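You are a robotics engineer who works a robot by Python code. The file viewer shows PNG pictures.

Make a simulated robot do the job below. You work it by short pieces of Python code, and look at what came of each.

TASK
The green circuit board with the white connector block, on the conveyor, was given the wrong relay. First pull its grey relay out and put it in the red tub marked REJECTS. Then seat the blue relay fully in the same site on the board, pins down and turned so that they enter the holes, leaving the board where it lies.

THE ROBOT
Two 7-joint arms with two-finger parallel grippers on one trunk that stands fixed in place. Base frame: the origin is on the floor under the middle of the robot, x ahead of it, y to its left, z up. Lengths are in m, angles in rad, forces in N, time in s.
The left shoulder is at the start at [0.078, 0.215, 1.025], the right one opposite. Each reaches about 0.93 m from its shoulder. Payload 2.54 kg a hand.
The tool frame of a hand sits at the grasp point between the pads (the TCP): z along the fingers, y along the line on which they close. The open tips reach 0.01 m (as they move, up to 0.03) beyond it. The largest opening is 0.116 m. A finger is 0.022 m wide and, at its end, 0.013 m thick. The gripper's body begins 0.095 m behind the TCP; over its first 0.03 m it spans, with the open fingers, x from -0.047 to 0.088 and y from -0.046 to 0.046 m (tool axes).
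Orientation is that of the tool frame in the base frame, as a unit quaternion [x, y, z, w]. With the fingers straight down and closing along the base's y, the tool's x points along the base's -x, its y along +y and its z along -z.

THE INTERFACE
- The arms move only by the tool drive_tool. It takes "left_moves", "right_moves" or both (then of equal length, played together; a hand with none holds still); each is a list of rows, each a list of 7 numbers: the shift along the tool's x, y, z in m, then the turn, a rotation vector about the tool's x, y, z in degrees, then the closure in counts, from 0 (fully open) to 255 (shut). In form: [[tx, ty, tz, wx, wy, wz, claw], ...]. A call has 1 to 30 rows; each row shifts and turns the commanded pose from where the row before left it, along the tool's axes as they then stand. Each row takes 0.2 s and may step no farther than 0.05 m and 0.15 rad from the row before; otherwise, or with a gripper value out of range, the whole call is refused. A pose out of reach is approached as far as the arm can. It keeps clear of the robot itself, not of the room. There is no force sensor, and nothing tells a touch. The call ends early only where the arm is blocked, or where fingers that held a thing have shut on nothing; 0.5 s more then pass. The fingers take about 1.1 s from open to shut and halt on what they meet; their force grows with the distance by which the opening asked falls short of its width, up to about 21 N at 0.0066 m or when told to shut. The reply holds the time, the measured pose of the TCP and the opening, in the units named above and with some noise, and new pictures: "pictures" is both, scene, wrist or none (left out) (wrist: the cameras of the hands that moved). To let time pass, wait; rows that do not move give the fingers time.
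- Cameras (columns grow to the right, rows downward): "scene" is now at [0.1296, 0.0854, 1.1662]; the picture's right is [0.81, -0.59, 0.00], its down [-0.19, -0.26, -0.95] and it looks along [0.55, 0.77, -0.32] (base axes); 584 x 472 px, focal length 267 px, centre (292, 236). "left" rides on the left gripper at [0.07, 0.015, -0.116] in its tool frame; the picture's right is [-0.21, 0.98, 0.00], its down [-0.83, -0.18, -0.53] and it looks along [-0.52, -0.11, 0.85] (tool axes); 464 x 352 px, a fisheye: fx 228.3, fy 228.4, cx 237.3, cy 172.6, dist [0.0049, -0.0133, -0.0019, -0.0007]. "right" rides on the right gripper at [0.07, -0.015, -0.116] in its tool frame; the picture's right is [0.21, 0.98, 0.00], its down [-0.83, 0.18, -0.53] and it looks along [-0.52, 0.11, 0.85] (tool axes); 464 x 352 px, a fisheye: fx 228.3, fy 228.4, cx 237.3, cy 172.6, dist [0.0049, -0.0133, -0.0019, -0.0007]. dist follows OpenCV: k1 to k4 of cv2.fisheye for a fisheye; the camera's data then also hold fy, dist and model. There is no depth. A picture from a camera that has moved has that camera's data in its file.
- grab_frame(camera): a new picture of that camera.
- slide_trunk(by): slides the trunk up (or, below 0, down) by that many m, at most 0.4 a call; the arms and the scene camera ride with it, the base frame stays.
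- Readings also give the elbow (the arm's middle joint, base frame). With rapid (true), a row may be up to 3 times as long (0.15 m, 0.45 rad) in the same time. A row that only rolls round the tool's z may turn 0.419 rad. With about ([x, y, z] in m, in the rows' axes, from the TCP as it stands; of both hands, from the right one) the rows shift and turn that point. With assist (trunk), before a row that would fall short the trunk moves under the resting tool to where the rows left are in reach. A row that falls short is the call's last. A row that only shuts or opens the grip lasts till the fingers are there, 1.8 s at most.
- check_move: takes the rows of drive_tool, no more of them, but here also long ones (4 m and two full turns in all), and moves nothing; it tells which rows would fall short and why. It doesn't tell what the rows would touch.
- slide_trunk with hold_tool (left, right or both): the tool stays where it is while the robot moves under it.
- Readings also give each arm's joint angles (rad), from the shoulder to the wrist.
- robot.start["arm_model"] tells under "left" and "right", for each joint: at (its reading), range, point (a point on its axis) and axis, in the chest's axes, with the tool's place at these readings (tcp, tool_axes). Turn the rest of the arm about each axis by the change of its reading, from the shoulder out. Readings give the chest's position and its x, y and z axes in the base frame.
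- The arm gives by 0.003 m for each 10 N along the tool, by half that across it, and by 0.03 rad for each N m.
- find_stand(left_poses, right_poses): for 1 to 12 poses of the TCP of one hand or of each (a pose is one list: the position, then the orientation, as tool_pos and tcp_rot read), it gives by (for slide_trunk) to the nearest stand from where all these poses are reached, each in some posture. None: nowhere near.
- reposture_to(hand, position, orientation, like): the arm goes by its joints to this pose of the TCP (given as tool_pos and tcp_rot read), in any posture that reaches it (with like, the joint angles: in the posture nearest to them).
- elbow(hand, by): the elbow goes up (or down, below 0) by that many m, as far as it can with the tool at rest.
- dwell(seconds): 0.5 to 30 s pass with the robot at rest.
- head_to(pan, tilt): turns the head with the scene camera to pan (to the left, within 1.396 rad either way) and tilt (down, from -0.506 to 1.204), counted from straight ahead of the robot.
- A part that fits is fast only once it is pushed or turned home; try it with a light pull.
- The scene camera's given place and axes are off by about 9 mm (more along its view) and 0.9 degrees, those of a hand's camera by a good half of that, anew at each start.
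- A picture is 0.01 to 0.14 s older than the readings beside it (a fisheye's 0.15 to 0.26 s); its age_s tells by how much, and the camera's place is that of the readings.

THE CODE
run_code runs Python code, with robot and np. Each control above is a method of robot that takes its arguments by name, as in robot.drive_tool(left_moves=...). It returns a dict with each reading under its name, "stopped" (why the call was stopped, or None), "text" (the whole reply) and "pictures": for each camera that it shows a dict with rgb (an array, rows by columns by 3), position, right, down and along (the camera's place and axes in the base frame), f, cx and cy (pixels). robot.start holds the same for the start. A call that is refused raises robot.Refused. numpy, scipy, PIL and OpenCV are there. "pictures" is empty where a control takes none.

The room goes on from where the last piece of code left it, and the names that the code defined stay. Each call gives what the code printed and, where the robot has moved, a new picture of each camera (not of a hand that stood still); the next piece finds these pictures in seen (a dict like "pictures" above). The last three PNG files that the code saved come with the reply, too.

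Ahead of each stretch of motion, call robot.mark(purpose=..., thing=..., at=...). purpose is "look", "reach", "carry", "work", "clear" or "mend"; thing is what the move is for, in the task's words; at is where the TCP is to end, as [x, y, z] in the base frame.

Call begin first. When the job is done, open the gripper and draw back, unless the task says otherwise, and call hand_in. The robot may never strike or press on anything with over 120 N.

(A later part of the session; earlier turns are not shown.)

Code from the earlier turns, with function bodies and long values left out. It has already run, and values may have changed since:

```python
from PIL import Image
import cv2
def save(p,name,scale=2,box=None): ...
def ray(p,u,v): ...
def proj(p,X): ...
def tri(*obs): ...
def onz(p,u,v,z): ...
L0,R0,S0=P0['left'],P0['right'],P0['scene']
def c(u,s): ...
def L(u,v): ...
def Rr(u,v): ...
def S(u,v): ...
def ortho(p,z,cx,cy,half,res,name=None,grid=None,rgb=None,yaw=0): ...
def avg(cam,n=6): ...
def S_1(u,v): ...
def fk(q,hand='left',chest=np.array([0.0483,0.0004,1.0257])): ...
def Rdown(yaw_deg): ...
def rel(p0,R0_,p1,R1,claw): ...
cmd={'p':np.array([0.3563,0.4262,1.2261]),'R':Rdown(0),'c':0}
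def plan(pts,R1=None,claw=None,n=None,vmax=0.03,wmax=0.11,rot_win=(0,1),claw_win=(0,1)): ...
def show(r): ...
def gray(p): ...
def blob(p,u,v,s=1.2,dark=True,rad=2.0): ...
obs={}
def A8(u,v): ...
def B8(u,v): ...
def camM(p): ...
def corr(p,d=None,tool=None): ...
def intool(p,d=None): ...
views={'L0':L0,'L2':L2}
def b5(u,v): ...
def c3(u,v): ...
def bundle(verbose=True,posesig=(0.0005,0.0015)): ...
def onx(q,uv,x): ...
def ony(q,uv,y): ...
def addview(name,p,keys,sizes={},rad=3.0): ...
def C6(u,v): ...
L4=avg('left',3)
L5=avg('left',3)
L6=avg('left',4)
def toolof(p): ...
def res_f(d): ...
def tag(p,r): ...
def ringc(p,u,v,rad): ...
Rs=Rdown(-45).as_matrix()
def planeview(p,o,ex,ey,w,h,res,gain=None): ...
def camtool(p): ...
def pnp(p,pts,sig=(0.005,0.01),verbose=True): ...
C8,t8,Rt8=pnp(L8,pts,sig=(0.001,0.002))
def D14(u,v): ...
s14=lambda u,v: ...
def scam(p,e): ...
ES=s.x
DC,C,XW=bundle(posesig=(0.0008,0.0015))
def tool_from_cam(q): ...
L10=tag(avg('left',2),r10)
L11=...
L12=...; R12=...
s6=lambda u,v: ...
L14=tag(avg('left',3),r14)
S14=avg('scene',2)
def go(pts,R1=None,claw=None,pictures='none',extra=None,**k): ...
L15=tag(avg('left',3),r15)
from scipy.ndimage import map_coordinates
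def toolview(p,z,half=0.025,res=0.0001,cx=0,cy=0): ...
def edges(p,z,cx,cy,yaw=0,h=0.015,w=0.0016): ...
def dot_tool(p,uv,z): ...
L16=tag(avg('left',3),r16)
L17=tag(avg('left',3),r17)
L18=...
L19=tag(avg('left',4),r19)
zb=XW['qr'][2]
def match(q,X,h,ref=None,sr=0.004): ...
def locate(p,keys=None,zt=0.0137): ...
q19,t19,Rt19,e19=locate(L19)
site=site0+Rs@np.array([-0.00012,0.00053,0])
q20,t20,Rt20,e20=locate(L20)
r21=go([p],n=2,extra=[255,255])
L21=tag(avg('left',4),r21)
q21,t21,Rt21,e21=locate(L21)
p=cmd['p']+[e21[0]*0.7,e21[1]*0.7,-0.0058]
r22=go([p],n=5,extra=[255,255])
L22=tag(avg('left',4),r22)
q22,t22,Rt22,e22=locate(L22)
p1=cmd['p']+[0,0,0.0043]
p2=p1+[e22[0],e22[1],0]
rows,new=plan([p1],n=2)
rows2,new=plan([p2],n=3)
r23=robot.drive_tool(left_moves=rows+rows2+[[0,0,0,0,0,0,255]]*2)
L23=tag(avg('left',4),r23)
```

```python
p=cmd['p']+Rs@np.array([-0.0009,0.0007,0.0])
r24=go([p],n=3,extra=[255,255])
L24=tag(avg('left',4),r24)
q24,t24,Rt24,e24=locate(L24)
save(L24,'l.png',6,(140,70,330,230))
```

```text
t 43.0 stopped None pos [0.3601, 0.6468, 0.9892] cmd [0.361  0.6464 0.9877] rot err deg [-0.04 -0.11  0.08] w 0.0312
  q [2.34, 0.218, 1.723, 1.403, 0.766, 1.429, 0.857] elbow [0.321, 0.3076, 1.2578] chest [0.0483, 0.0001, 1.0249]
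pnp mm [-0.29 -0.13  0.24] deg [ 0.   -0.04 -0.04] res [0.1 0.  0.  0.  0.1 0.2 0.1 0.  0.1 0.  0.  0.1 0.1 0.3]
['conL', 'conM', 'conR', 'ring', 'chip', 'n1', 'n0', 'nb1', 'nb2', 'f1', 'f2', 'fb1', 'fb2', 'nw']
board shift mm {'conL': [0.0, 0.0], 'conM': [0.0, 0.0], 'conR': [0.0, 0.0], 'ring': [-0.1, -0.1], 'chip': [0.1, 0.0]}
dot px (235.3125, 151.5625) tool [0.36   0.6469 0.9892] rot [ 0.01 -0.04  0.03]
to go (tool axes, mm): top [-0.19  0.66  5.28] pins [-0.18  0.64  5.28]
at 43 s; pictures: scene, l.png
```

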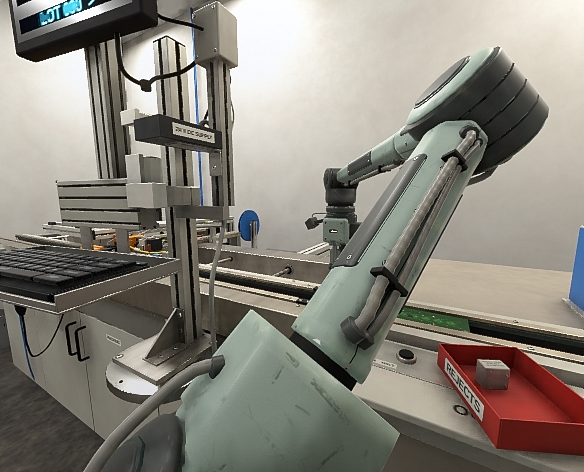

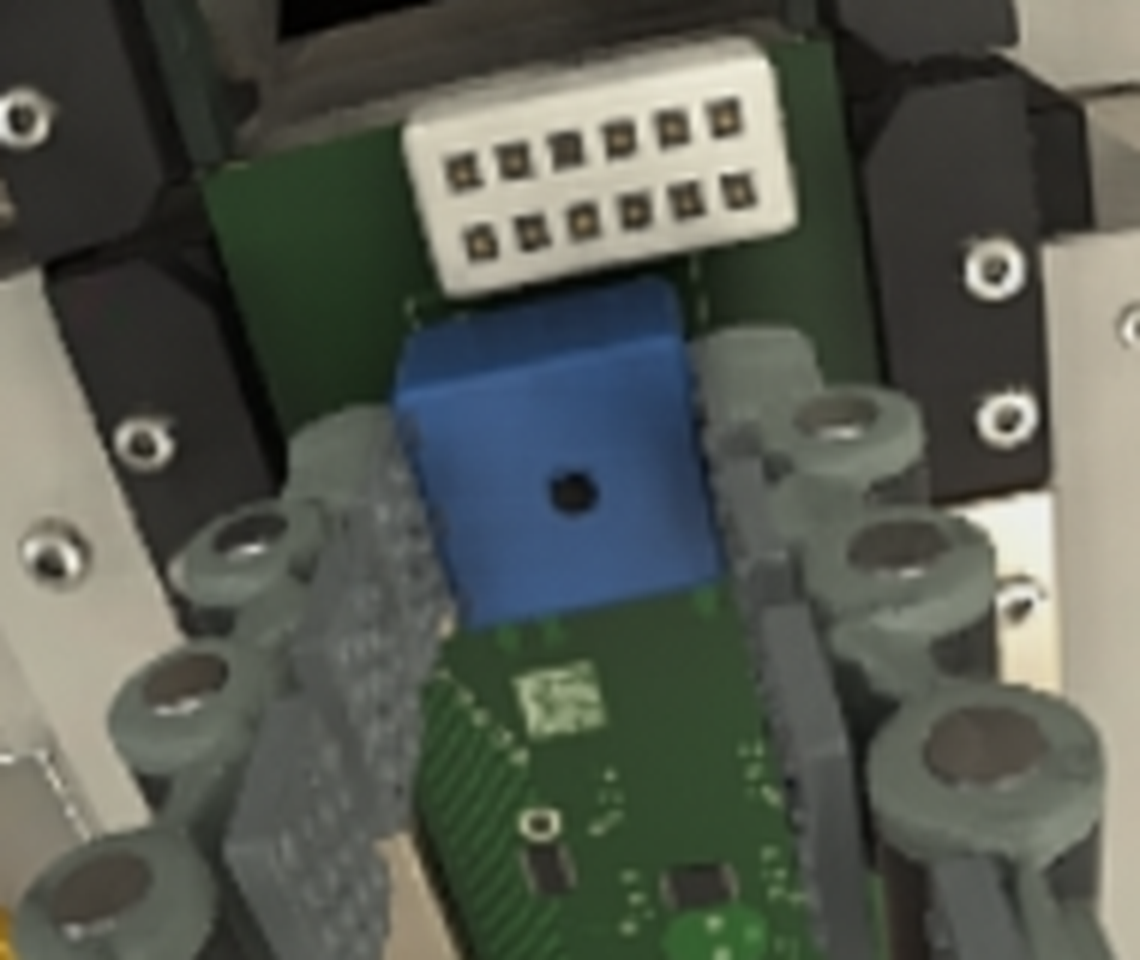

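```python
p=cmd['p']+Rs@np.array([-0.0002,0.0007,0.0])
r25=go([p],n=2,extra=[255,255])
L25=tag(avg('left',4),r25)
q25,t25,Rt25,e25=locate(L25)
save(L25,'l.png',6,(140,70,330,230))
```

```text
t 43.9 stopped None pos [0.3631, 0.6469, 0.989] cmd [0.3616 0.6468 0.9877] rot err deg [-0.04 -0.11 -0.03] w 0.0312
  q [2.339, 0.222, 1.726, 1.395, 0.768, 1.433, 0.86] elbow [0.3231, 0.3094, 1.2574] chest [0.0483, 0.0001, 1.0249]
pnp mm [-0.43  0.38  0.55] deg [ 0.03 -0.   -0.01] res [0.2 0.  0.  0.1 0.1 0.  0.1 0.  0.  0.1 0.  0.  0.  0.1]
['conL', 'conM', 'conR', 'ring', 'chip', 'n1', 'n0', 'nb1', 'nb2', 'f1', 'f2', 'fb1', 'fb2', 'nw']
board shift mm {'conL': [0.0, 0.1], 'conM': [0.0, 0.0], 'conR': [0.0, 0.0], 'ring': [-0.0, -0.1], 'chip': [-0.2, 0.1]}
dot px (235.3125, 151.5625) tool [0.3622 0.6479 0.9892] rot [-0.02 -0.06 -0.01]
to go (tool axes, mm): top [ 0.7  -1.63  5.24] pins [ 0.72 -1.64  5.24]
at 44 s; pictures: scene, l.png
```

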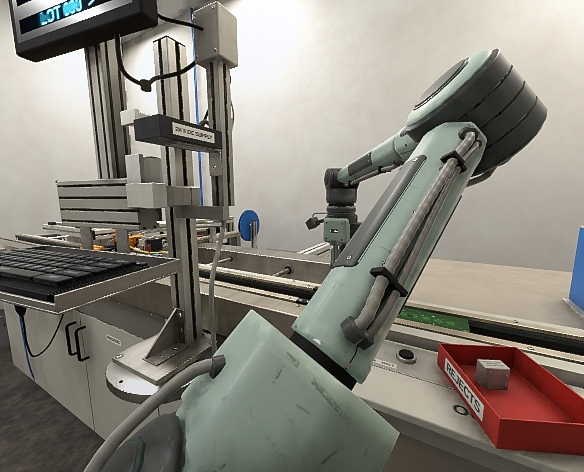

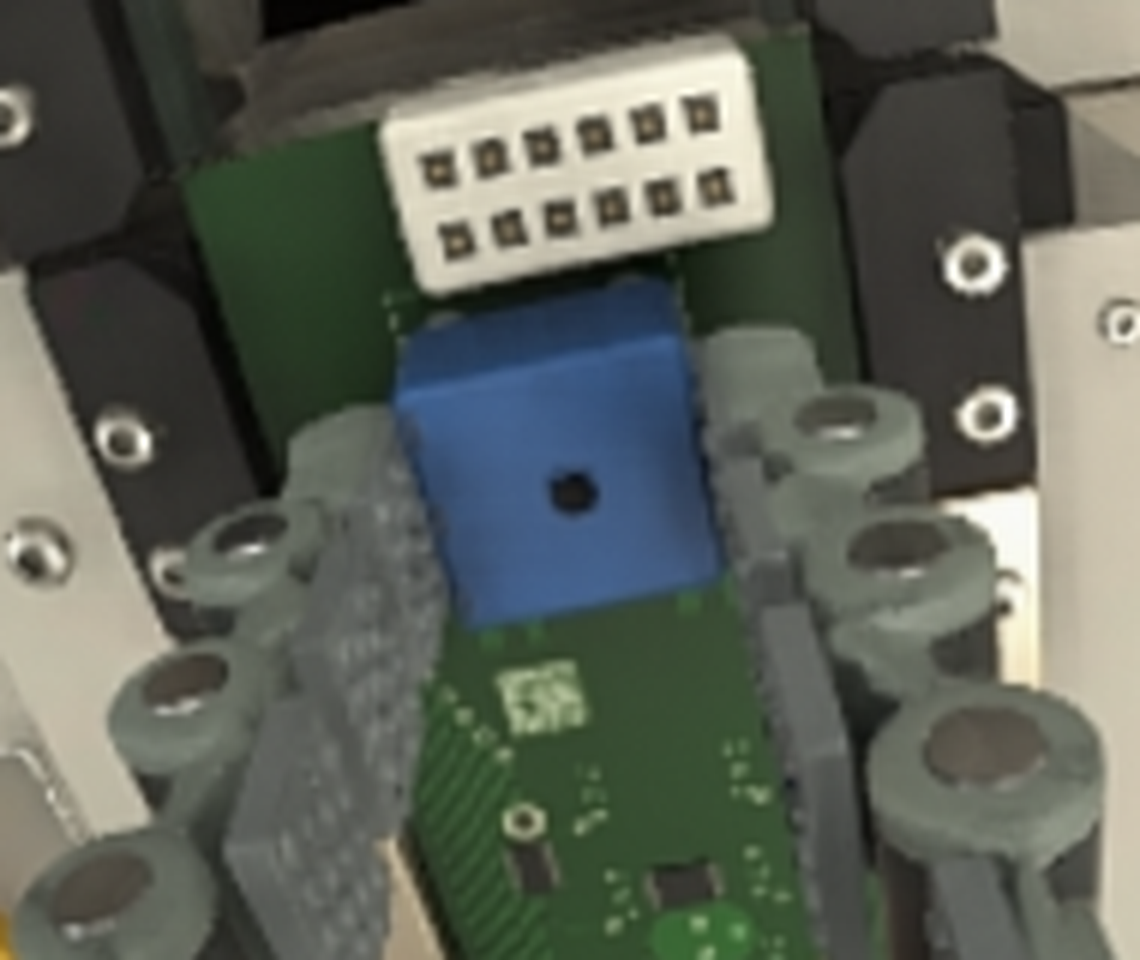

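```python
def profile(p,z,c0,n,t,span=0.003,tl=0.006):
    q=intool(p); img=np.asarray(p['rgb'],float); d=np.arange(-span,span+1e-9,0.00005); prof=0; ts=np.linspace(-tl,tl,41)
    for a in ts:
        uv=proj(q,np.array([c0[0],c0[1],z])+np.outer(d,n)+np.array(t)*a)
        prof=prof+np.array([map_coordinates(img[...,k],[uv[:,1],uv[:,0]],order=1) for k in range(3)]).T/len(ts)
    return d,prof
def cross(p,z,c0,n,t,g=1.0,span=0.0015,tl=0.005):
    c0=np.array(c0,float)
    for _ in range(3):
        d,pr=profile(p,z,c0,n,t,span,tl); pr=(pr/255)**g; a=pr[:4].mean(0);b=pr[-4:].mean(0)
        f=(pr-b)@(a-b)/((a-b)@(a-b)); off=d[0]+f.mean()*(d[-1]-d[0]); c0=c0+off*np.array(n[:2])
    return c0@np.abs(n[:2])*1000
X1=[1,0,0];Y1=[0,1,0]
for nm,p,x0 in (('L4',L4,0.0020),('L5',L5,0.002),('L6',L6,0.002),('L19',L19,0),('L21',L21,0),('L25',L25,0)):
    print(nm,[ [round(cross(p,0.0327,[x0+0.0155,0],X1,Y1,g),2),round(cross(p,0.0137,[x0+0.0155,0],X1,Y1,g),2),round(cross(p,0.0137,[x0-0.015,0.003],X1,Y1,g),2)] for g in (1,2.2)], (dot_tool(p,(235,150),0.0137)[0]*1000).round(2))
# overlay of predicted holes and pins
ims=[]
for p,q in ((L5,C['L5']),(L19,q19),(L24,q24),(L25,q25)):
    ims.append(np.clip(planeview(q,site+[0,0,zb-site[2]]+Rs@[0.008,0,0],Rs[:,1],-Rs[:,0],0.05,0.03,0.00008)*1.8,0,255).astype(np.uint8))
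Image.fromarray(np.vstack([np.hstack(ims[:2]),np.hstack(ims[2:])])).save('o.png')
# grey pins from the side view
g0=np.array([0.4463,0.5756,0.9803]); ex=np.array([np.cos(np.radians(-52.7)),np.sin(np.radians(-52.7)),0]); ey=np.array([-ex[1],ex[0],0])
ims=[np.clip(planeview(C8,g0+ex*0.015+[0,0,-dz],ey,ex,0.03,0.04,0.00008),0,255).astype(np.uint8) for dz in (0.004,0.008,0.022)]
Image.fromarray(np.hstack(ims)).save('o2.png')
```

```text
L4 [[np.float64(18.68), np.float64(18.02), np.float64(-12.83)], [np.float64(18.91), np.float64(17.91), np.float64(-12.63)]] [ 2.11  0.15 13.2 ]
L5 [[np.float64(17.68), np.float64(18.04), np.float64(-12.84)], [np.float64(17.45), np.float64(18.01), np.float64(-12.65)]] [ 2.    0.21 13.2 ]
L6 [[np.float64(18.05), np.float64(18.15), np.float64(-12.83)], [np.float64(17.94), np.float64(18.14), np.float64(-12.64)]] [ 2.02  0.13 13.2 ]
L19 [[np.float64(15.01), np.float64(15.29), np.float64(-14.65)], [np.float64(14.77), np.float64(15.3), np.float64(-14.39)]] [-1.00e-02  5.70e-01  1.32e+01]
L21 [[np.float64(15.11), np.float64(15.37), np.float64(-14.66)], [np.float64(14.7), np.float64(15.31), np.float64(-14.42)]] [-1.00e-02  5.70e-01  1.32e+01]
L25 [[np.float64(15.05), np.float64(15.4), np.float64(-14.68)], [np.float64(14.69), np.float64(15.35), np.float64(-14.44)]] [-1.00e-02  5.70e-01  1.32e+01]
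at 44 s; pictures: o.png, o2.png
```

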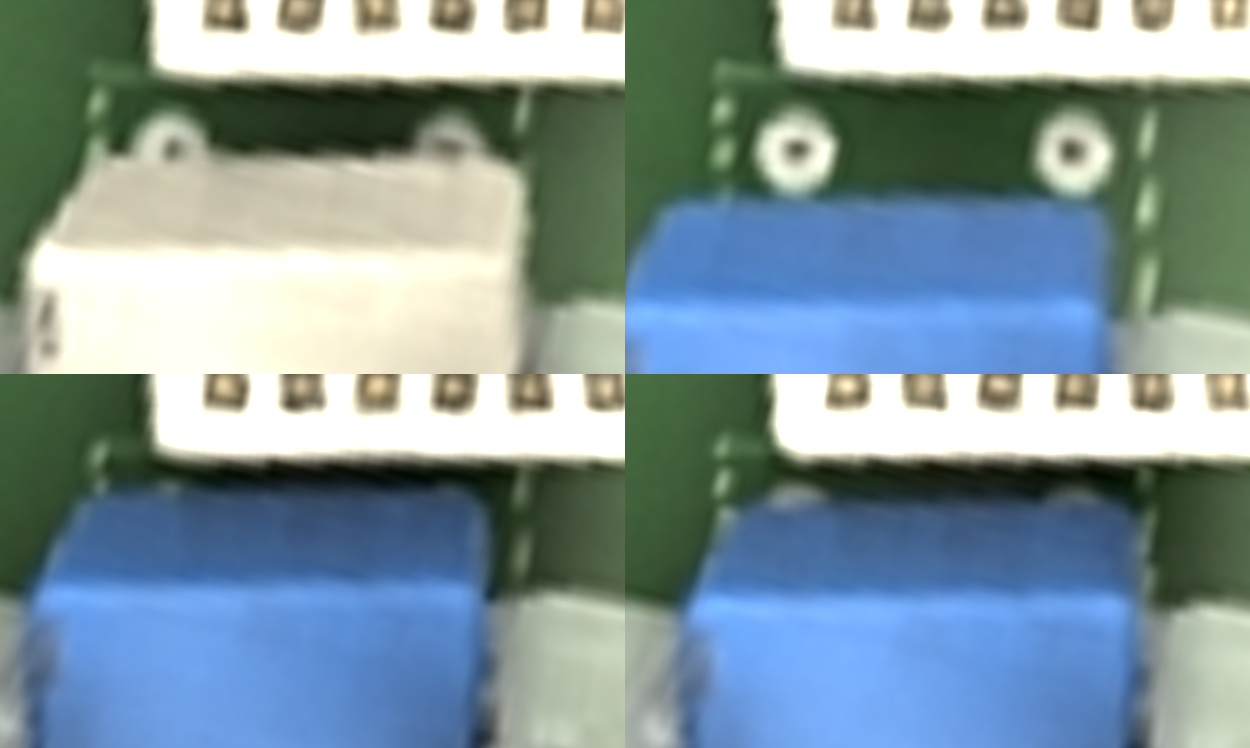

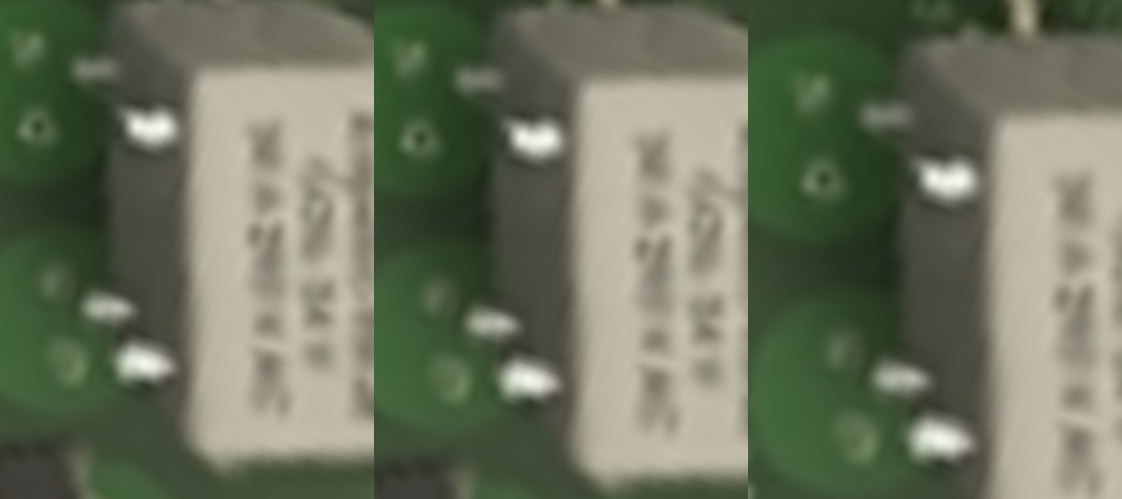

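```python
obs_bak={k:dict(v) for k,v in obs.items()}; views_bak=dict(views); DC_bak,C_bak,XW_bak=DC.copy(),dict(C),dict(XW)
newv={'L12':L12,'L14':L14,'L15':L15,'L16':L16,'L17':L17,'L18':L18,'L11':L11}
Cw={**C,**{k:corr(p) for k,p in newv.items()}}
SF={'yel':(onz(Cw['L15'],312.8,86.5,0.946),0.012),'blk':(onz(Cw['L15'],375,126,0.945),0.011),'run':(onz(Cw['L15'],317.5,126.5,0.9385),0.009),'halt':(onz(Cw['L15'],341,139.5,0.9385),0.009),
    'oring':(onz(Cw['L14'],247,152.5,0.939),0.009),'shc':(onz(Cw['L15'],147,148,0.938),0.006)}
vis={'yel':['L0','L4','L5','L6','L8','L9','L11','L12','L14','L15','L16','L17','L18'],'blk':['L0','L12','L14','L15','L16','L17','L18'],'run':['L0','L6','L8','L9','L12','L14','L15','L16','L17'],'halt':['L0','L6','L8','L9','L12','L14','L15','L16','L17','L18']}
views.update(newv)
for v in ('L11','L12','L14','L15','L16'):
    q=Cw[v]; dist=np.linalg.norm(XW['blue']-q['position']); obs['blue'][v]=blob(views[v],*proj(q,XW['blue'])[0],max(0.9,0.0016*228/dist),rad=4)
for it in range(3):
    for k,vl in vis.items():
        X,h=SF[k]; obs[k]={}
        for v in vl:
            Y,sc=match(Cw[v],X,h,ref=Cw['L15'],sr=0.005)
            if sc>0.6: obs[k][v]=tuple(proj(Cw[v],Y)[0])
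    DC2,Cw,XW2=bundle(it==2,posesig=(0.001,0.0015))
    for k in vis: SF[k]=(XW2[k],SF[k][1])
print(list(views)); print({k:list(obs[k]) for k in vis})
print('cam to dot height: grey L4',Cw['L4']['position'][2]-XW2['grey'][2],'blue L17',Cw['L17']['position'][2]-XW2['blue'][2],'L16',Cw['L16']['position'][2]-XW2['blue'][2])
```

```text
mount [-0.0039  0.0001  0.    ] [-0.32 -0.77  0.04] rms 0.20844036487928808
[[-0.4  0.6 -1.  -0.7  0.8 -0.6]
 [-0.2  0.1 -0.2  0.2 -0.7  0.3]
 [ 0.2 -0.   0.5  0.7 -0.8 -0.9]
 [ 0.6  0.7  0.1 -1.2  1.2  1. ]
 [ 0.7  0.1 -0.5 -0.2 -0.1 -0.1]
 [-1.7  1.7 -0.2  1.5  0.  -0.6]
 [ 0.  -0.2 -0.4  0.  -0.8  0.3]
 [-0.1 -0.3 -0.   0.4  1.2  0.5]
 [ 0.  -0.1  0.3 -0.1  0.2 -0.6]
 [ 0.7 -0.7 -1.2 -0.4 -0.5 -0. ]
 [ 0.4  0.   3.  -0.4 -0.7 -0.4]
 [-0.4 -0.7  0.9 -0.   0.1  0.6]
 [-0.3 -0.  -0.2 -0.   0.1  0. ]
 [ 0.2 -0.2 -0.3  0.1  0.1  0.3]
 [-0.1 -0.6  0.4 -0.1  0.2  0.3]]
grey [0.3606 0.6485 0.9724]
blue [0.2524 0.4758 0.9608]
n1 [0.3174 0.6187 0.9613]
n0 [0.3129 0.5942 0.9585]
nb1 [0.2877 0.6484 0.9615]
nb2 [0.2742 0.6621 0.9615]
f1 [0.3895 0.6907 0.9615]
f2 [0.403  0.6772 0.9615]
fb1 [0.3601 0.7206 0.9616]
fb2 [0.3466 0.7342 0.9616]
nw [0.2621 0.6461 0.9566]
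qr [0.3826 0.608  0.9521]
cream [0.3527 0.618  0.9601]
bc [0.3081 0.6491 0.9535]
ring [0.3921 0.5874 0.9525]
g1 [0.3388 0.648  0.9706]
g3 [0.3812 0.6478 0.971 ]
g4 [0.3598 0.6261 0.9708]
creamc [0.3622 0.6153 0.9614]
n2 [0.3307 0.6046 0.9591]
n3 [0.3504 0.5858 0.9621]
f3 [0.4223 0.6578 0.9621]
f4 [0.6297 0.4462 0.9584]
tubB [0.5127 0.3723 0.9741]
yel [0.3224 0.489  0.9488]
blk [0.3763 0.4351 0.9455]
run [0.321  0.4495 0.9388]
halt [0.3414 0.4286 0.9388]
['L0', 'L2', 'L3', 'L4', 'L5', 'L6', 'L8', 'L9', 'L12', 'L14', 'L15', 'L16', 'L17', 'L18', 'L11']
{'yel': ['L0', 'L4', 'L5', 'L6', 'L15', 'L16', 'L17', 'L18'], 'blk': ['L0', 'L12', 'L14', 'L15', 'L16', 'L17', 'L18'], 'run': ['L0', 'L8', 'L9', 'L12', 'L14', 'L15', 'L16', 'L17'], 'halt': ['L0', 'L6', 'L8', 'L9', 'L12', 'L14', 'L15', 'L16', 'L17', 'L18']}
cam to dot height: grey L4 0.12743902522931438 blue L17 0.1287579953431336 L16 0.1314200102331461
at 44 s; pictures: none, as the robot has not moved
```

```python
site=site+Rs@np.array([0.00065,0.0002,0])+[0,0,0.0013]
r26=go([[0.3600,0.6470,0.9873]],n=5,extra=[255,255])
L26=tag(avg('left',4),r26)
q26,t26,Rt26,e26=locate(L26)
save(L26,'l.png',6,(140,70,330,230))
```

```text
t 45.4 stopped None pos [0.3622, 0.6471, 0.9887] cmd [0.36   0.647  0.9873] rot err deg [-0.15 -0.06 -0.03] w 0.0312
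  q [2.339, 0.222, 1.724, 1.396, 0.768, 1.433, 0.859] elbow [0.32, 0.3105, 1.2576] chest [0.0484, 0.0001, 1.0249]
pnp mm [-0.04  0.66  0.41] deg [ 0.05 -0.02 -0.04] res [0.2 0.  0.  0.2 0.  0.1 0.  0.  0.1 0.1 0.1 0.  0.1 0.1]
['conL', 'conM', 'conR', 'ring', 'chip', 'n1', 'n0', 'nb1', 'nb2', 'f1', 'f2', 'fb1', 'fb2', 'nw']
board shift mm {'conL': [0.0, 0.1], 'conM': [0.0, 0.0], 'conR': [-0.1, -0.0], 'ring': [-0.1, -0.1], 'chip': [0.0, 0.0]}
dot px (235.3125, 151.5625) tool [0.3616 0.6479 0.9891] rot [-0.09 -0.05 -0.06]
to go (tool axes, mm): top [ 0.91 -0.99  3.9 ] pins [ 0.94 -0.98  3.9 ]
at 45 s; pictures: scene, l.png
```

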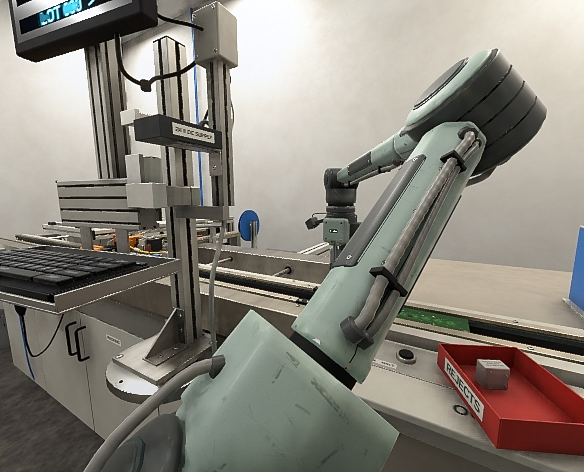

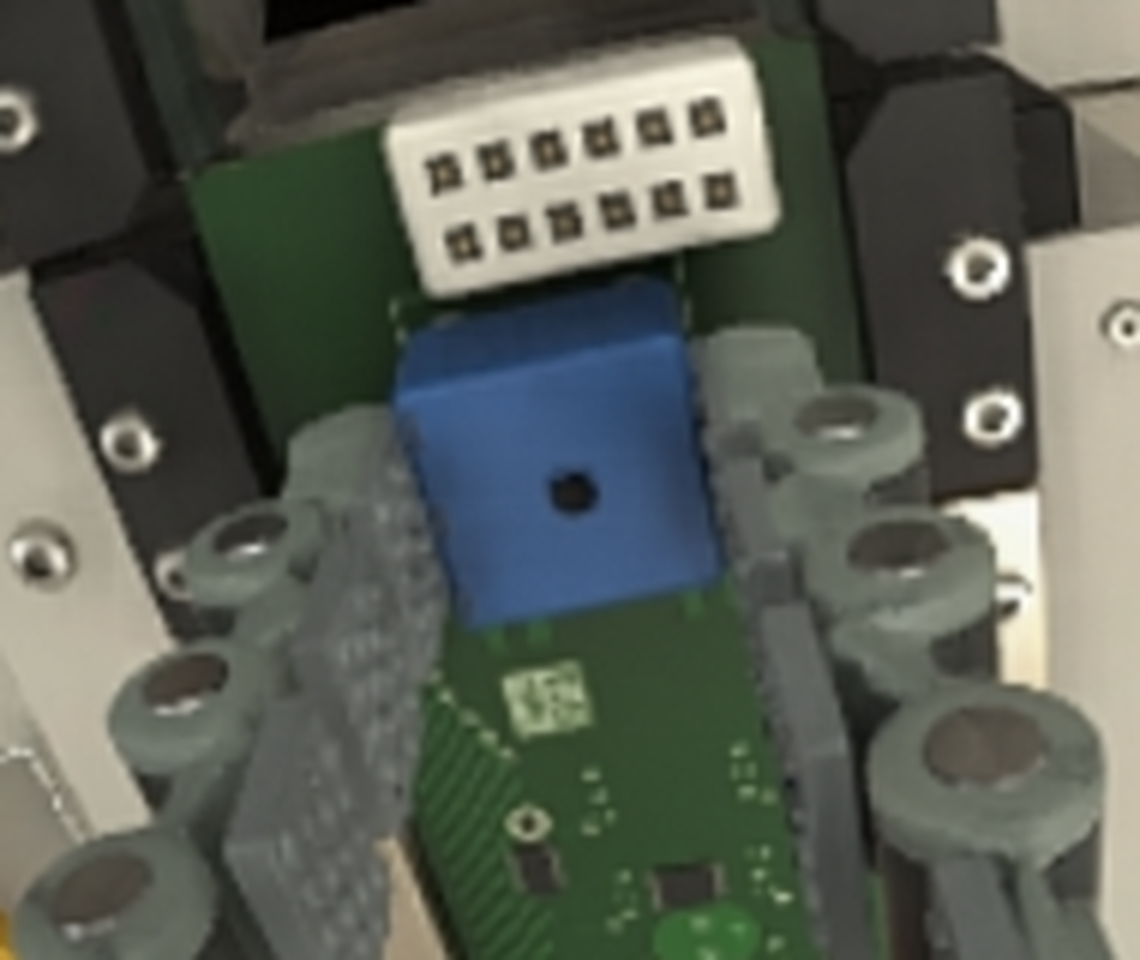

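```python
import io,contextlib
def meas(r,n=2):
    p=tag(avg('left',n),r)
    with contextlib.redirect_stdout(io.StringIO()) as f: q,t,Rt,e=locate(p)
    print('\n'.join(f.getvalue().splitlines()[2:])); return p,q,t,e
e=e26
for i in range(3):
    st=e[:2]*0.65; n_=np.linalg.norm(st); st=st*min(1,0.0008/n_)
    r=go([cmd['p']+[st[0],st[1],0]],n=2,extra=[255])
    Lc,qc,tc,e=meas(r)
    if -e[2]<0.0033 or np.linalg.norm(e[:2])<0.0003: break
save(Lc,'l.png',6,(140,70,330,230))
```

```text
t 46.1 stopped None pos [0.3602, 0.6459, 0.9894] cmd [0.3592 0.647  0.9873] rot err deg [-0.04 -0.11 -0.03] w 0.0312
  q [2.339, 0.218, 1.723, 1.401, 0.768, 1.431, 0.857] elbow [0.324, 0.3102, 1.2606] chest [0.0484, 0.0001, 1.0249]
board shift mm {'conL': [0.0, 0.1], 'conM': [0.0, 0.0], 'conR': [0.0, 0.0], 'ring': [-0.1, -0.0], 'chip': [0.0, 0.0]}
dot px (235.3125, 151.5625) tool [0.3614 0.6481 0.9891] rot [ 0.01 -0.06 -0.04]
to go (tool axes, mm): top [ 0.66 -0.96  3.91] pins [ 0.67 -0.98  3.91]
t 46.8 stopped None pos [0.3592, 0.6451, 0.9899] cmd [0.3584 0.6468 0.9873] rot err deg [-0.04 -0.11 -0.03] w 0.0312
  q [2.34, 0.216, 1.723, 1.407, 0.768, 1.429, 0.853] elbow [0.3205, 0.3104, 1.2592] chest [0.0484, 0.0001, 1.0249]
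board shift mm {'conL': [0.0, 0.0], 'conM': [0.0, 0.0], 'conR': [0.0, 0.0], 'ring': [-0.1, -0.0], 'chip': [0.0, 0.0]}
dot px (235.3125, 151.5625) tool [0.3602 0.6468 0.9892] rot [ 0.01 -0.07 -0.03]
to go (tool axes, mm): top [0.74 0.77 3.99] pins [0.76 0.75 3.99]
t 47.5 stopped None pos [0.3591, 0.6479, 0.9893] cmd [0.3584 0.6475 0.9873] rot err deg [-0.26 -0.02 -0.03] w 0.0312
  q [2.34, 0.222, 1.723, 1.398, 0.766, 1.433, 0.855] elbow [0.3199, 0.3136, 1.258] chest [0.0484, 0.0002, 1.0248]
board shift mm {'conL': [0.0, 0.1], 'conM': [0.0, 0.1], 'conR': [0.0, 0.0], 'ring': [-0.1, -0.0], 'chip': [0.0, 0.0]}
dot px (235.3125, 151.5625) tool [0.3596 0.6465 0.9891] rot [-0.17  0.   -0.03]
to go (tool axes, mm): top [0.49 1.39 3.84] pins [0.53 1.43 3.84]
at 48 s; pictures: scene, l.png
```

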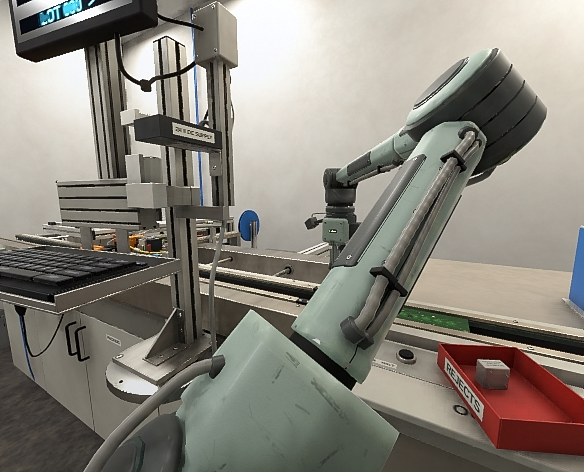

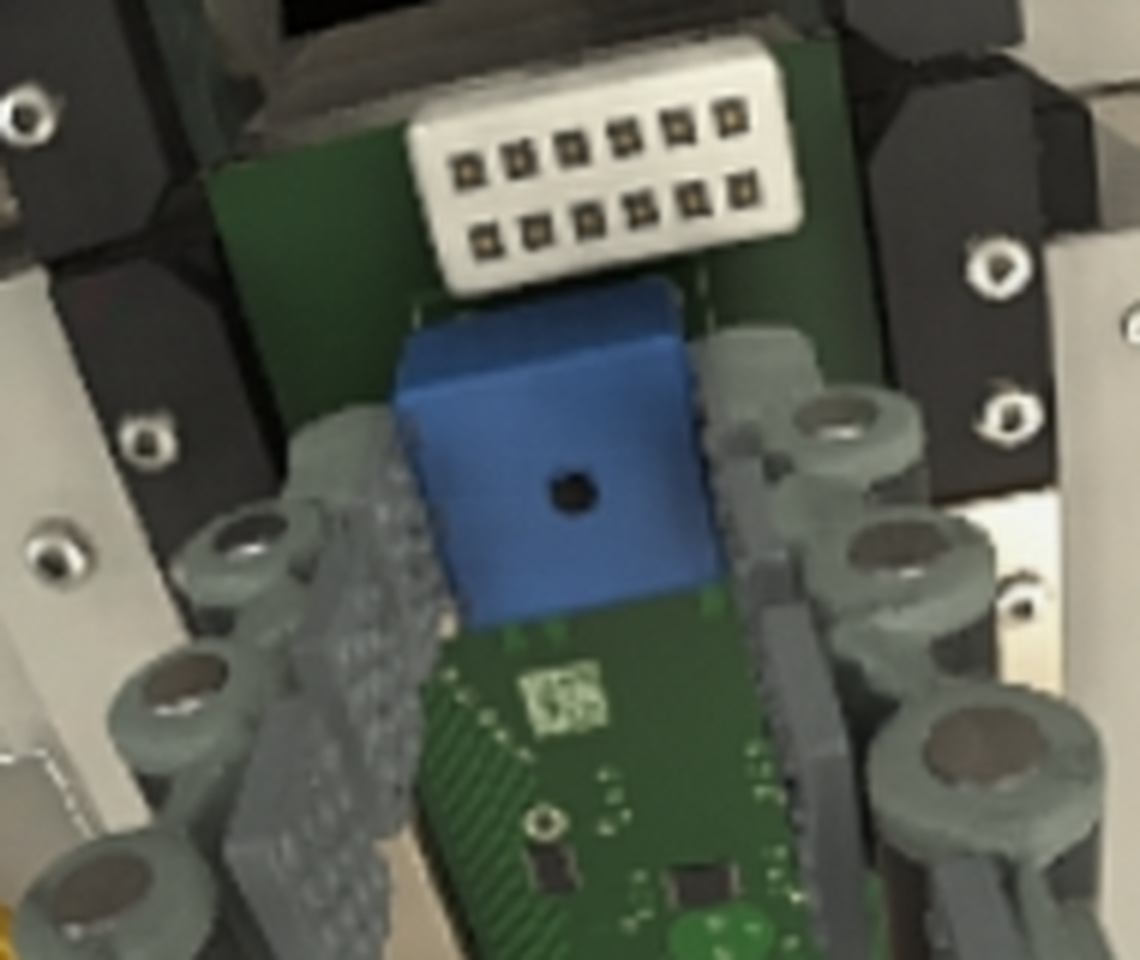

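```python
for i in range(2):
    r=robot.dwell(seconds=0.5); show(r); Lc,qc,tc,e=meas(r)
```

```text
t 48.0 stopped None pos [0.3591, 0.6479, 0.9893] cmd [0.3584 0.6475 0.9873] rot err deg [-0.15 -0.06 -0.03] w 0.0312
  q [2.34, 0.222, 1.723, 1.398, 0.768, 1.433, 0.855] elbow [0.3199, 0.3136, 1.258] chest [0.0484, 0.0, 1.0249]
board shift mm {'conL': [0.0, 0.1], 'conM': [0.0, 0.0], 'conR': [0.0, 0.0], 'ring': [0.0, 0.0], 'chip': [-0.1, -0.0]}
dot px (235.3125, 151.5625) tool [0.3599 0.6482 0.9891] rot [-0.1  -0.04 -0.03]
to go (tool axes, mm): top [-0.45  0.01  3.88] pins [-0.41  0.02  3.88]
t 48.5 stopped None pos [0.3591, 0.6479, 0.9893] cmd [0.3584 0.6475 0.9873] rot err deg [-0.15 -0.06 -0.03] w 0.0312
  q [2.34, 0.222, 1.723, 1.398, 0.768, 1.433, 0.855] elbow [0.3199, 0.3136, 1.258] chest [0.0484, 0.0001, 1.0249]
board shift mm {'conL': [0.0, 0.1], 'conM': [0.0, 0.0], 'conR': [0.0, 0.0], 'ring': [0.0, 0.0], 'chip': [-0.1, -0.0]}
dot px (235.3125, 151.5625) tool [0.3599 0.6482 0.9891] rot [-0.1  -0.02 -0.02]
to go (tool axes, mm): top [-0.46 -0.01  3.88] pins [-0.43  0.01  3.88]
at 49 s; pictures: scene
```

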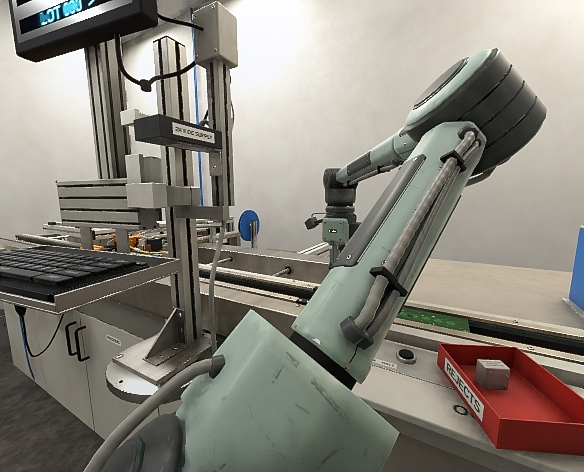

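```python
def step(dx,dy,dz=0,n=3):
    r=go([cmd['p']+Rs@np.array([dx,dy,dz])/1000],n=n,extra=[255]*4); return meas(r)
Lc,qc,tc,e=step(-0.9,0.7,n=4)
```

```text
t 50.2 stopped None pos [0.3591, 0.6478, 0.9893] cmd [0.3596 0.6474 0.9873] rot err deg [-0.15 -0.06 -0.03] w 0.0312
  q [2.34, 0.222, 1.721, 1.4, 0.768, 1.431, 0.855] elbow [0.3199, 0.3136, 1.258] chest [0.0484, 0.0001, 1.0249]
board shift mm {'conL': [0.0, 0.1], 'conM': [0.0, 0.0], 'conR': [0.0, 0.0], 'ring': [0.0, 0.0], 'chip': [-0.1, -0.0]}
dot px (235.4375, 151.5625) tool [0.3599 0.6482 0.9891] rot [-0.07 -0.05 -0.03]
to go (tool axes, mm): top [-0.45 -0.05  3.89] pins [-0.42 -0.04  3.89]
at 50 s; pictures: scene
```

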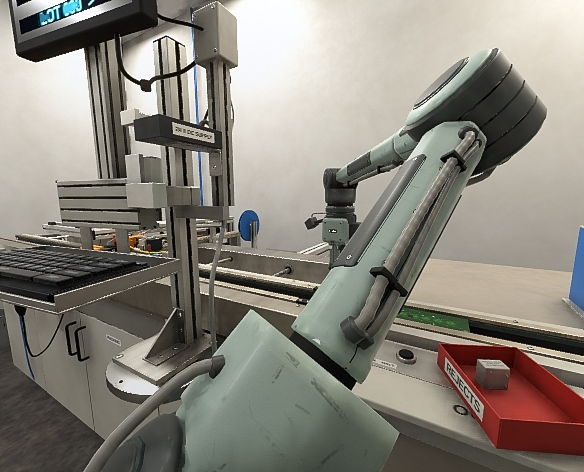

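```python
Lc,qc,tc,e=step(-0.6,0.4,n=2)
```

```text
t 51.5 stopped None pos [0.3594, 0.6477, 0.9893] cmd [0.3603 0.6472 0.9873] rot err deg [-0.    0.    0.08] w 0.0312
  q [2.339, 0.222, 1.723, 1.398, 0.768, 1.433, 0.857] elbow [0.3223, 0.313, 1.2554] chest [0.0483, 0.0001, 1.0249]
board shift mm {'conL': [0.0, 0.1], 'conM': [0.0, 0.0], 'conR': [0.0, 0.0], 'ring': [-0.0, -0.1], 'chip': [-0.1, -0.0]}
dot px (235.3125, 151.5625) tool [0.3602 0.648  0.9891] rot [-0.01  0.02  0.05]
to go (tool axes, mm): top [-0.12 -0.08  3.9 ] pins [-0.12 -0.07  3.9 ]
at 52 s; pictures: scene
```

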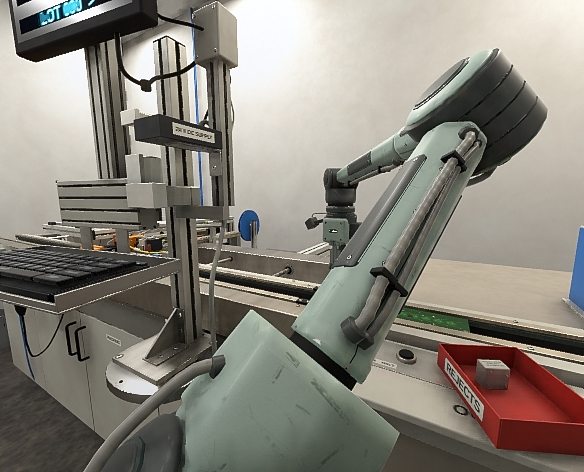

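```python
Lc,qc,tc,e=step(0,0,5.0,n=4)
save(Lc,'l.png',6,(140,70,330,230))
```

```text
t 53.2 stopped None pos [0.3593, 0.6475, 0.9893] cmd [0.3603 0.6472 0.9823] rot err deg [ 0.11 -0.04 -0.03] w 0.0312
  q [2.337, 0.222, 1.723, 1.4, 0.771, 1.429, 0.853] elbow [0.3223, 0.313, 1.2554] chest [0.0479, -0.0009, 1.0258]
board shift mm {'conL': [0.0, 0.1], 'conM': [0.0, 0.0], 'conR': [0.0, 0.0], 'ring': [0.0, 0.0], 'chip': [0.0, 0.0]}
dot px (235.4375, 151.5625) tool [0.3602 0.6478 0.9891] rot [ 0.16 -0.07 -0.07]
to go (tool axes, mm): top [-0.03 -0.03  3.88] pins [-0.05 -0.09  3.88]
at 53 s; pictures: scene, l.png
```

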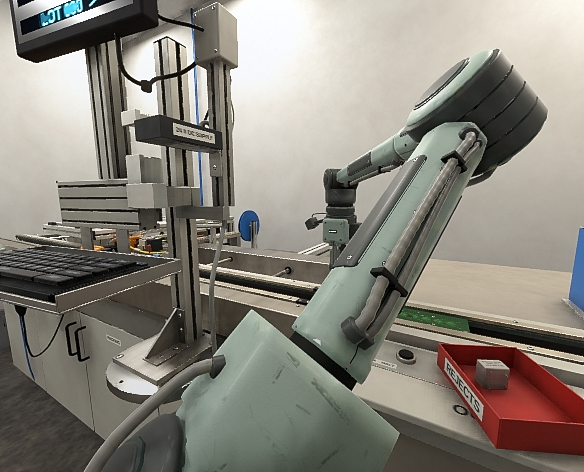

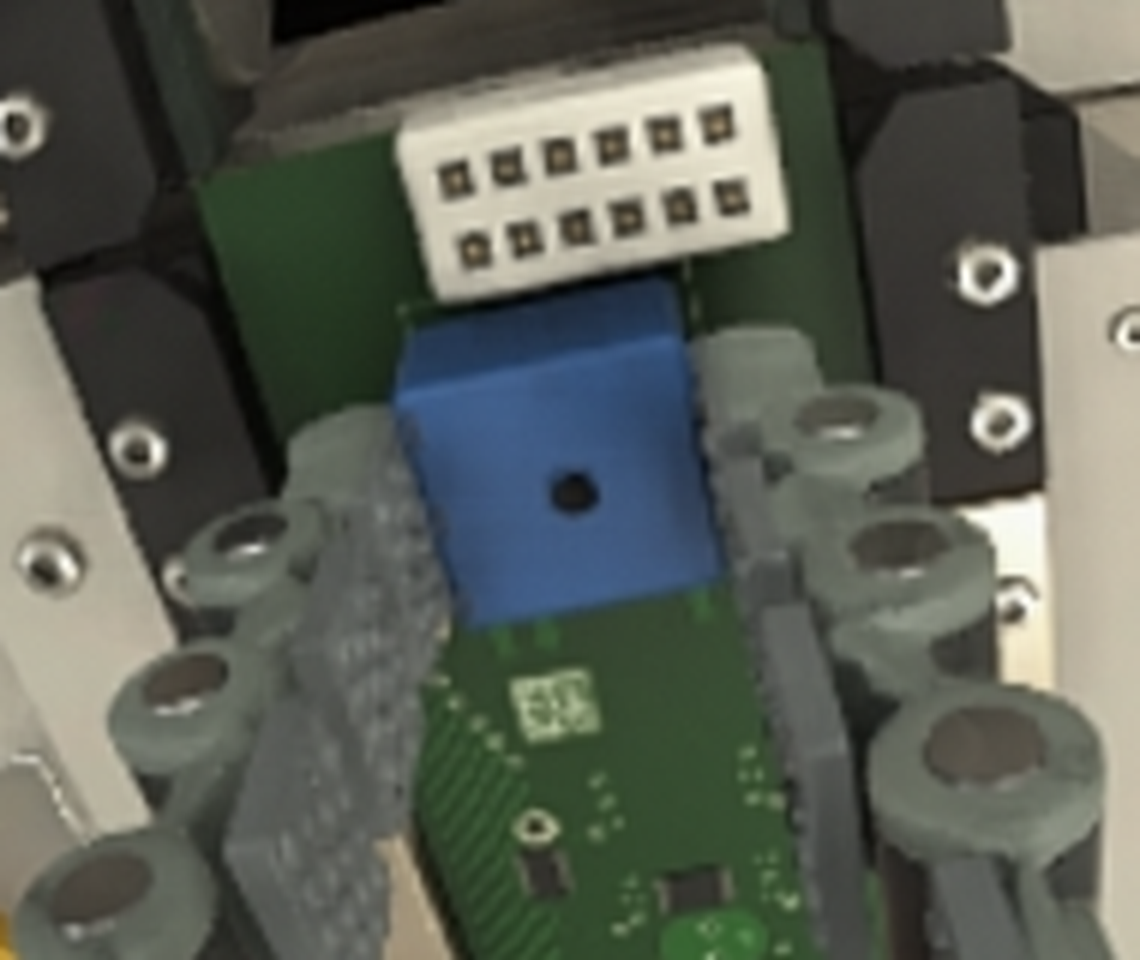

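```python
Rb=Rdown(-100.3).as_matrix(); bc=XW2['blue'].copy()
cams={'L3':Cw['L3'],'L4':Cw['L4'],'L5':Cw['L5'],'L8':Cw['L8'],'L9':Cw['L9'],'L10':corr(L10),'L11':Cw['L11'],'L12':Cw['L12'],'L14':Cw['L14'],'S14':scam(S14,ES),'R0':R0,'R12':R12}
ims=[]
for k,q in cams.items():
    u,v=proj(q,bc-[0,0,0.014])[0]; x0,y0=int(u)-17,int(v)-17
    im=np.pad(np.asarray(q['rgb'],np.float32),((40,40),(40,40),(0,0)))[y0+40:y0+75,x0+40:x0+75]
    im=np.clip(cv2.resize(im,None,fx=9,fy=9,interpolation=cv2.INTER_NEAREST)*1.25,0,255).astype(np.uint8)
    cv2.putText(im,k,(3,15),0,0.5,(255,0,0))
    for x,y in ((10,11),(10,-11),(-10,7),(-10,-7)):
        P=bc+Rb@[x/1000,y/1000,0]; P[2]=0.9375
        uv=(proj(q,P)[0]-[x0,y0]+0.5)*9; cv2.circle(im,tuple(int(a) for a in uv),1,(255,0,0),-1)
    ims.append(im)
Image.fromarray(np.vstack([np.hstack(ims[i:i+4]) for i in (0,4,8)])).save('o.png')
```

```text
at 53 s; pictures: o.png
```

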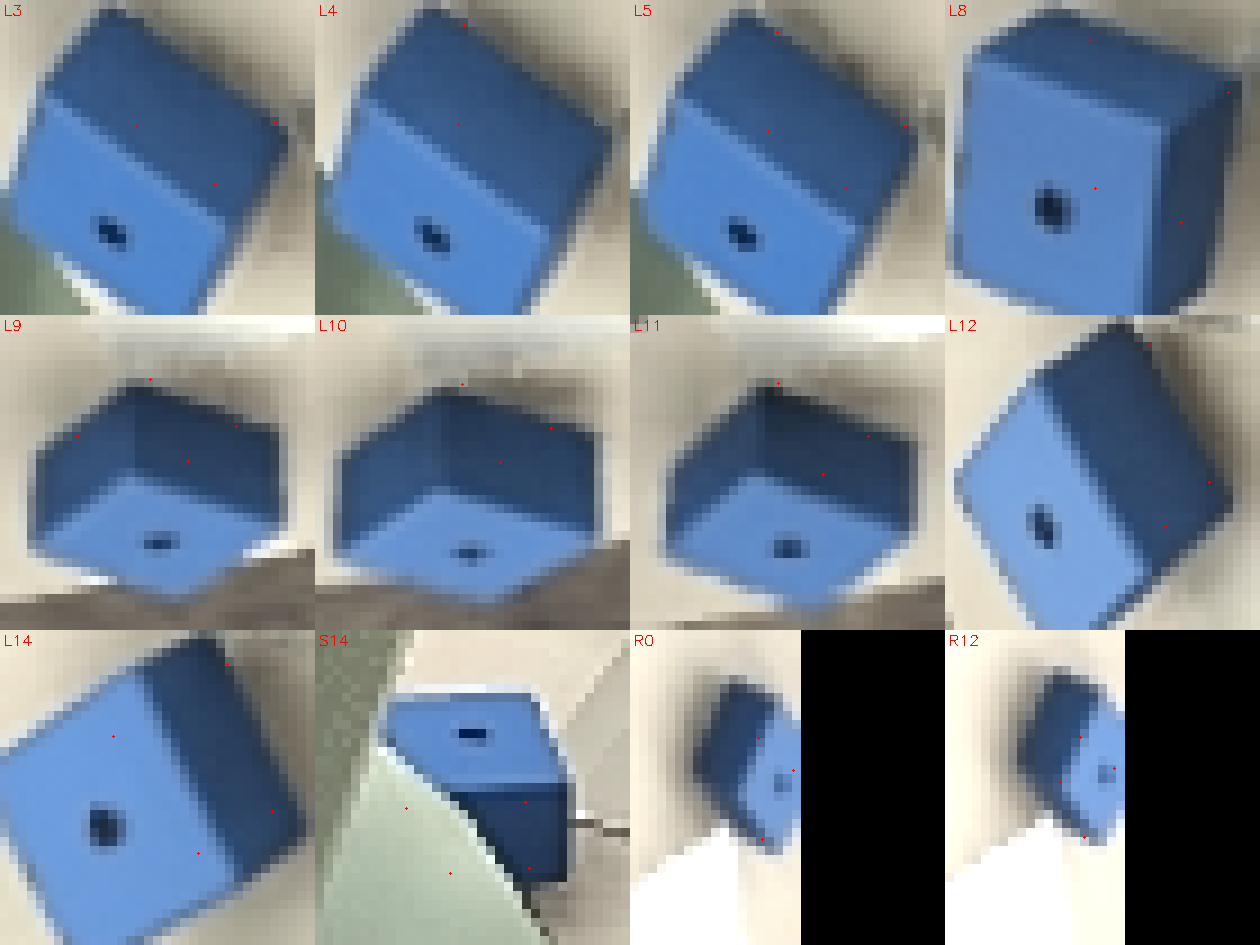

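```python
def dotfit(p,g):
    u,v=blob(p,235,150,2.7,rad=4); img=(np.asarray(p['rgb'],float)[...,2]/255)**g
    yy,xx=np.mgrid[:img.shape[0],:img.shape[1]]
    for _ in range(3):
        d=np.hypot(xx-u,yy-v); m=(d>6.5)&(d<9.5); A=np.c_[np.ones(m.sum()),xx[m]-u,yy[m]-v]; k=np.linalg.lstsq(A,img[m],rcond=None)[0]
        bg=k[0]+k[1]*(xx-u)+k[2]*(yy-v); dk=img[d<1.6].mean(); w=((bg-img)/(bg-dk))*(d<=6.5)
        u,v=(w*xx).sum()/w.sum(),(w*yy).sum()/w.sum()
    return round(u,2),round(v,2),round(2*np.sqrt(w.sum()/np.pi),2)
def fshift(p,ref,u,v,h=7):
    k=10; f=lambda q,hh: cv2.resize(gray(q).astype(np.float32)[v-hh:v+hh+1,u-hh:u+hh+1],None,fx=k,fy=k,interpolation=cv2.INTER_CUBIC)
    m=cv2.matchTemplate(f(p,h+2),f(ref,h),cv2.TM_CCOEFF_NORMED); loc=cv2.minMaxLoc(m)[3]; return ((np.array(loc)-20)/k).tolist()
for nm,p in (('L4',L4),('L5',L5),('L6',L6),('L17',L17),('L18',L18),('L19',L19),('L21',L21),('L25',L25),('Lc',Lc)):
    print(nm,dotfit(p,1),dotfit(p,2.2),[fshift(p,L5,*uv) for uv in ((170,185),(289,162),(156,219),(304,195))])
for nm,p,x0 in (('L4',L4,0.0027),('L5',L5,0.0027),('L6',L6,0.0027),('L19',L19,0),('L21',L21,0),('L25',L25,0),('Lc',Lc,0)):
    print(nm,[[round(cross(p,0.0137,[x0+0.0185,0.0153],Y1,X1,g,tl=0.001,span=0.0012),2),round(cross(p,0.0137,[x0+0.0185,-0.0135],Y1,[1,0.6,0],g,tl=0.001,span=0.0012),2)] for g in (1,2.2)])
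Image.fromarray(np.hstack([np.clip(toolview(L5,0.0137,0.022,0.00007,cx=0.0047)*1.2,0,255).astype(np.uint8),np.clip(toolview(L19,0.0137,0.022,0.00007,cx=0.002)*1.5,0,255).astype(np.uint8)])).save('o.png')
```

```text
L4 (np.float64(233.97), np.float64(148.8), np.float64(7.76)) (np.float64(233.96), np.float64(148.78), np.float64(8.08)) [[-0.4, 0.1], [0.5, 0.0], [-0.3, 0.0], [0.3, 0.0]]
L5 (np.float64(234.0), np.float64(148.85), np.float64(7.79)) (np.float64(234.0), np.float64(148.83), np.float64(8.17)) [[0.0, 0.0], [0.0, 0.0], [0.0, 0.0], [0.0, 0.0]]
L6 (np.float64(234.03), np.float64(148.91), np.float64(7.69)) (np.float64(234.05), np.float64(148.9), np.float64(8.01)) [[-0.1, 0.0], [-0.1, 0.0], [0.0, 0.1], [0.2, 0.1]]
L17 (np.float64(235.31), np.float64(151.7), np.float64(7.68)) (np.float64(235.36), np.float64(151.67), np.float64(8.48)) [[-0.5, 0.2], [1.5, -0.3], [0.0, 0.0], [0.9, -0.7]]
L18 (np.float64(235.24), np.float64(151.81), np.float64(7.62)) (np.float64(235.29), np.float64(151.82), np.float64(8.37)) [[0.5, 0.3], [0.8, -0.3], [0.2, 0.1], [0.9, -0.7]]
L19 (np.float64(235.09), np.float64(151.68), np.float64(7.77)) (np.float64(235.05), np.float64(151.67), np.float64(8.47)) [[0.0, 0.0], [0.0, 0.0], [0.0, 0.0], [-0.1, 0.1]]
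L21 (np.float64(235.08), np.float64(151.64), np.float64(7.86)) (np.float64(235.04), np.float64(151.62), np.float64(8.56)) [[0.0, 0.0], [0.1, 0.0], [0.0, 0.0], [0.0, 0.1]]
L25 (np.float64(235.08), np.float64(151.62), np.float64(7.83)) (np.float64(235.05), np.float64(151.59), np.float64(8.53)) [[0.0, 0.0], [0.1, 0.0], [0.0, 0.0], [0.0, 0.1]]
Lc (np.float64(235.15), np.float64(151.67), np.float64(7.81)) (np.float64(235.09), np.float64(151.64), np.float64(8.51)) [[0.0, 0.0], [0.1, 0.0], [0.0, 0.0], [0.1, 0.0]]
L4 [[np.float64(15.14), np.float64(-14.08)], [np.float64(15.19), np.float64(-14.04)]]
L5 [[np.float64(15.57), np.float64(-13.7)], [np.float64(15.45), np.float64(-13.52)]]
L6 [[np.float64(15.46), np.float64(-13.63)], [np.float64(15.37), np.float64(-13.51)]]
L19 [[np.float64(15.16), np.float64(-13.65)], [np.float64(14.93), np.float64(-13.42)]]
L21 [[np.float64(15.09), np.float64(-13.66)], [np.float64(15.06), np.float64(-13.41)]]
L25 [[np.float64(15.89), np.float64(-13.82)], [np.float64(15.8), np.float64(-13.63)]]
Lc [[np.float64(15.08), np.float64(-13.65)], [np.float64(15.08), np.float64(-13.45)]]
at 53 s; pictures: o.png
```

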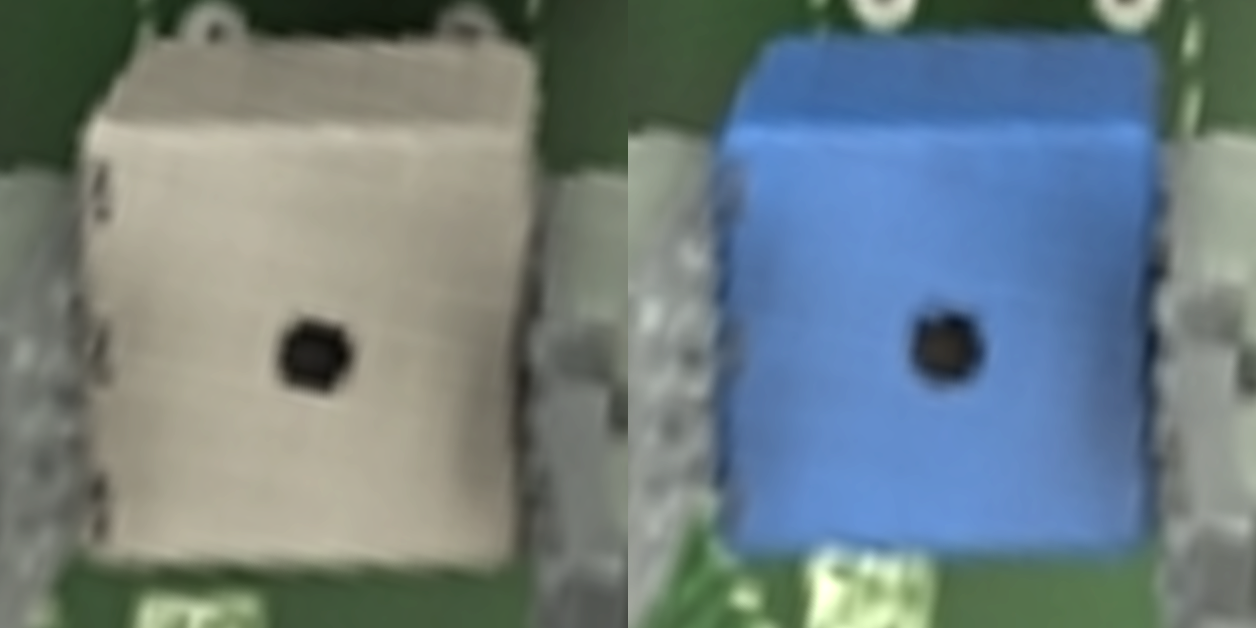

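```python
p1=cmd['p']+[0,0,0.0045]; p2=p1+Rs@np.array([0.0008,0.0007,0])
rows,new=plan([p1],n=2); cmd.update(new); rows2,new=plan([p2],n=3); cmd.update(new)
r=robot.drive_tool(left_moves=rows+rows2+[[0,0,0,0,0,0,255]]*4); show(r)
Lc,qc,tc,e=meas(r)
```

```text
t 55.1 stopped None pos [0.3593, 0.6476, 0.9893] cmd [0.3602 0.6483 0.9868] rot err deg [-0.    0.   -0.03] w 0.0312
  q [2.337, 0.22, 1.721, 1.4, 0.771, 1.433, 0.853] elbow [0.3223, 0.313, 1.2554] chest [0.0482, -0.0004, 1.0258]
board shift mm {'conL': [0.0, 0.1], 'conM': [0.0, 0.0], 'conR': [0.0, 0.0], 'ring': [0.0, 0.0], 'chip': [-0.1, -0.0]}
dot px (235.4375, 151.5625) tool [0.3602 0.6479 0.9891] rot [ 0.05 -0.03 -0.02]
to go (tool axes, mm): top [-0.03 -0.07  3.9 ] pins [-0.04 -0.09  3.9 ]
at 55 s; pictures: scene
```

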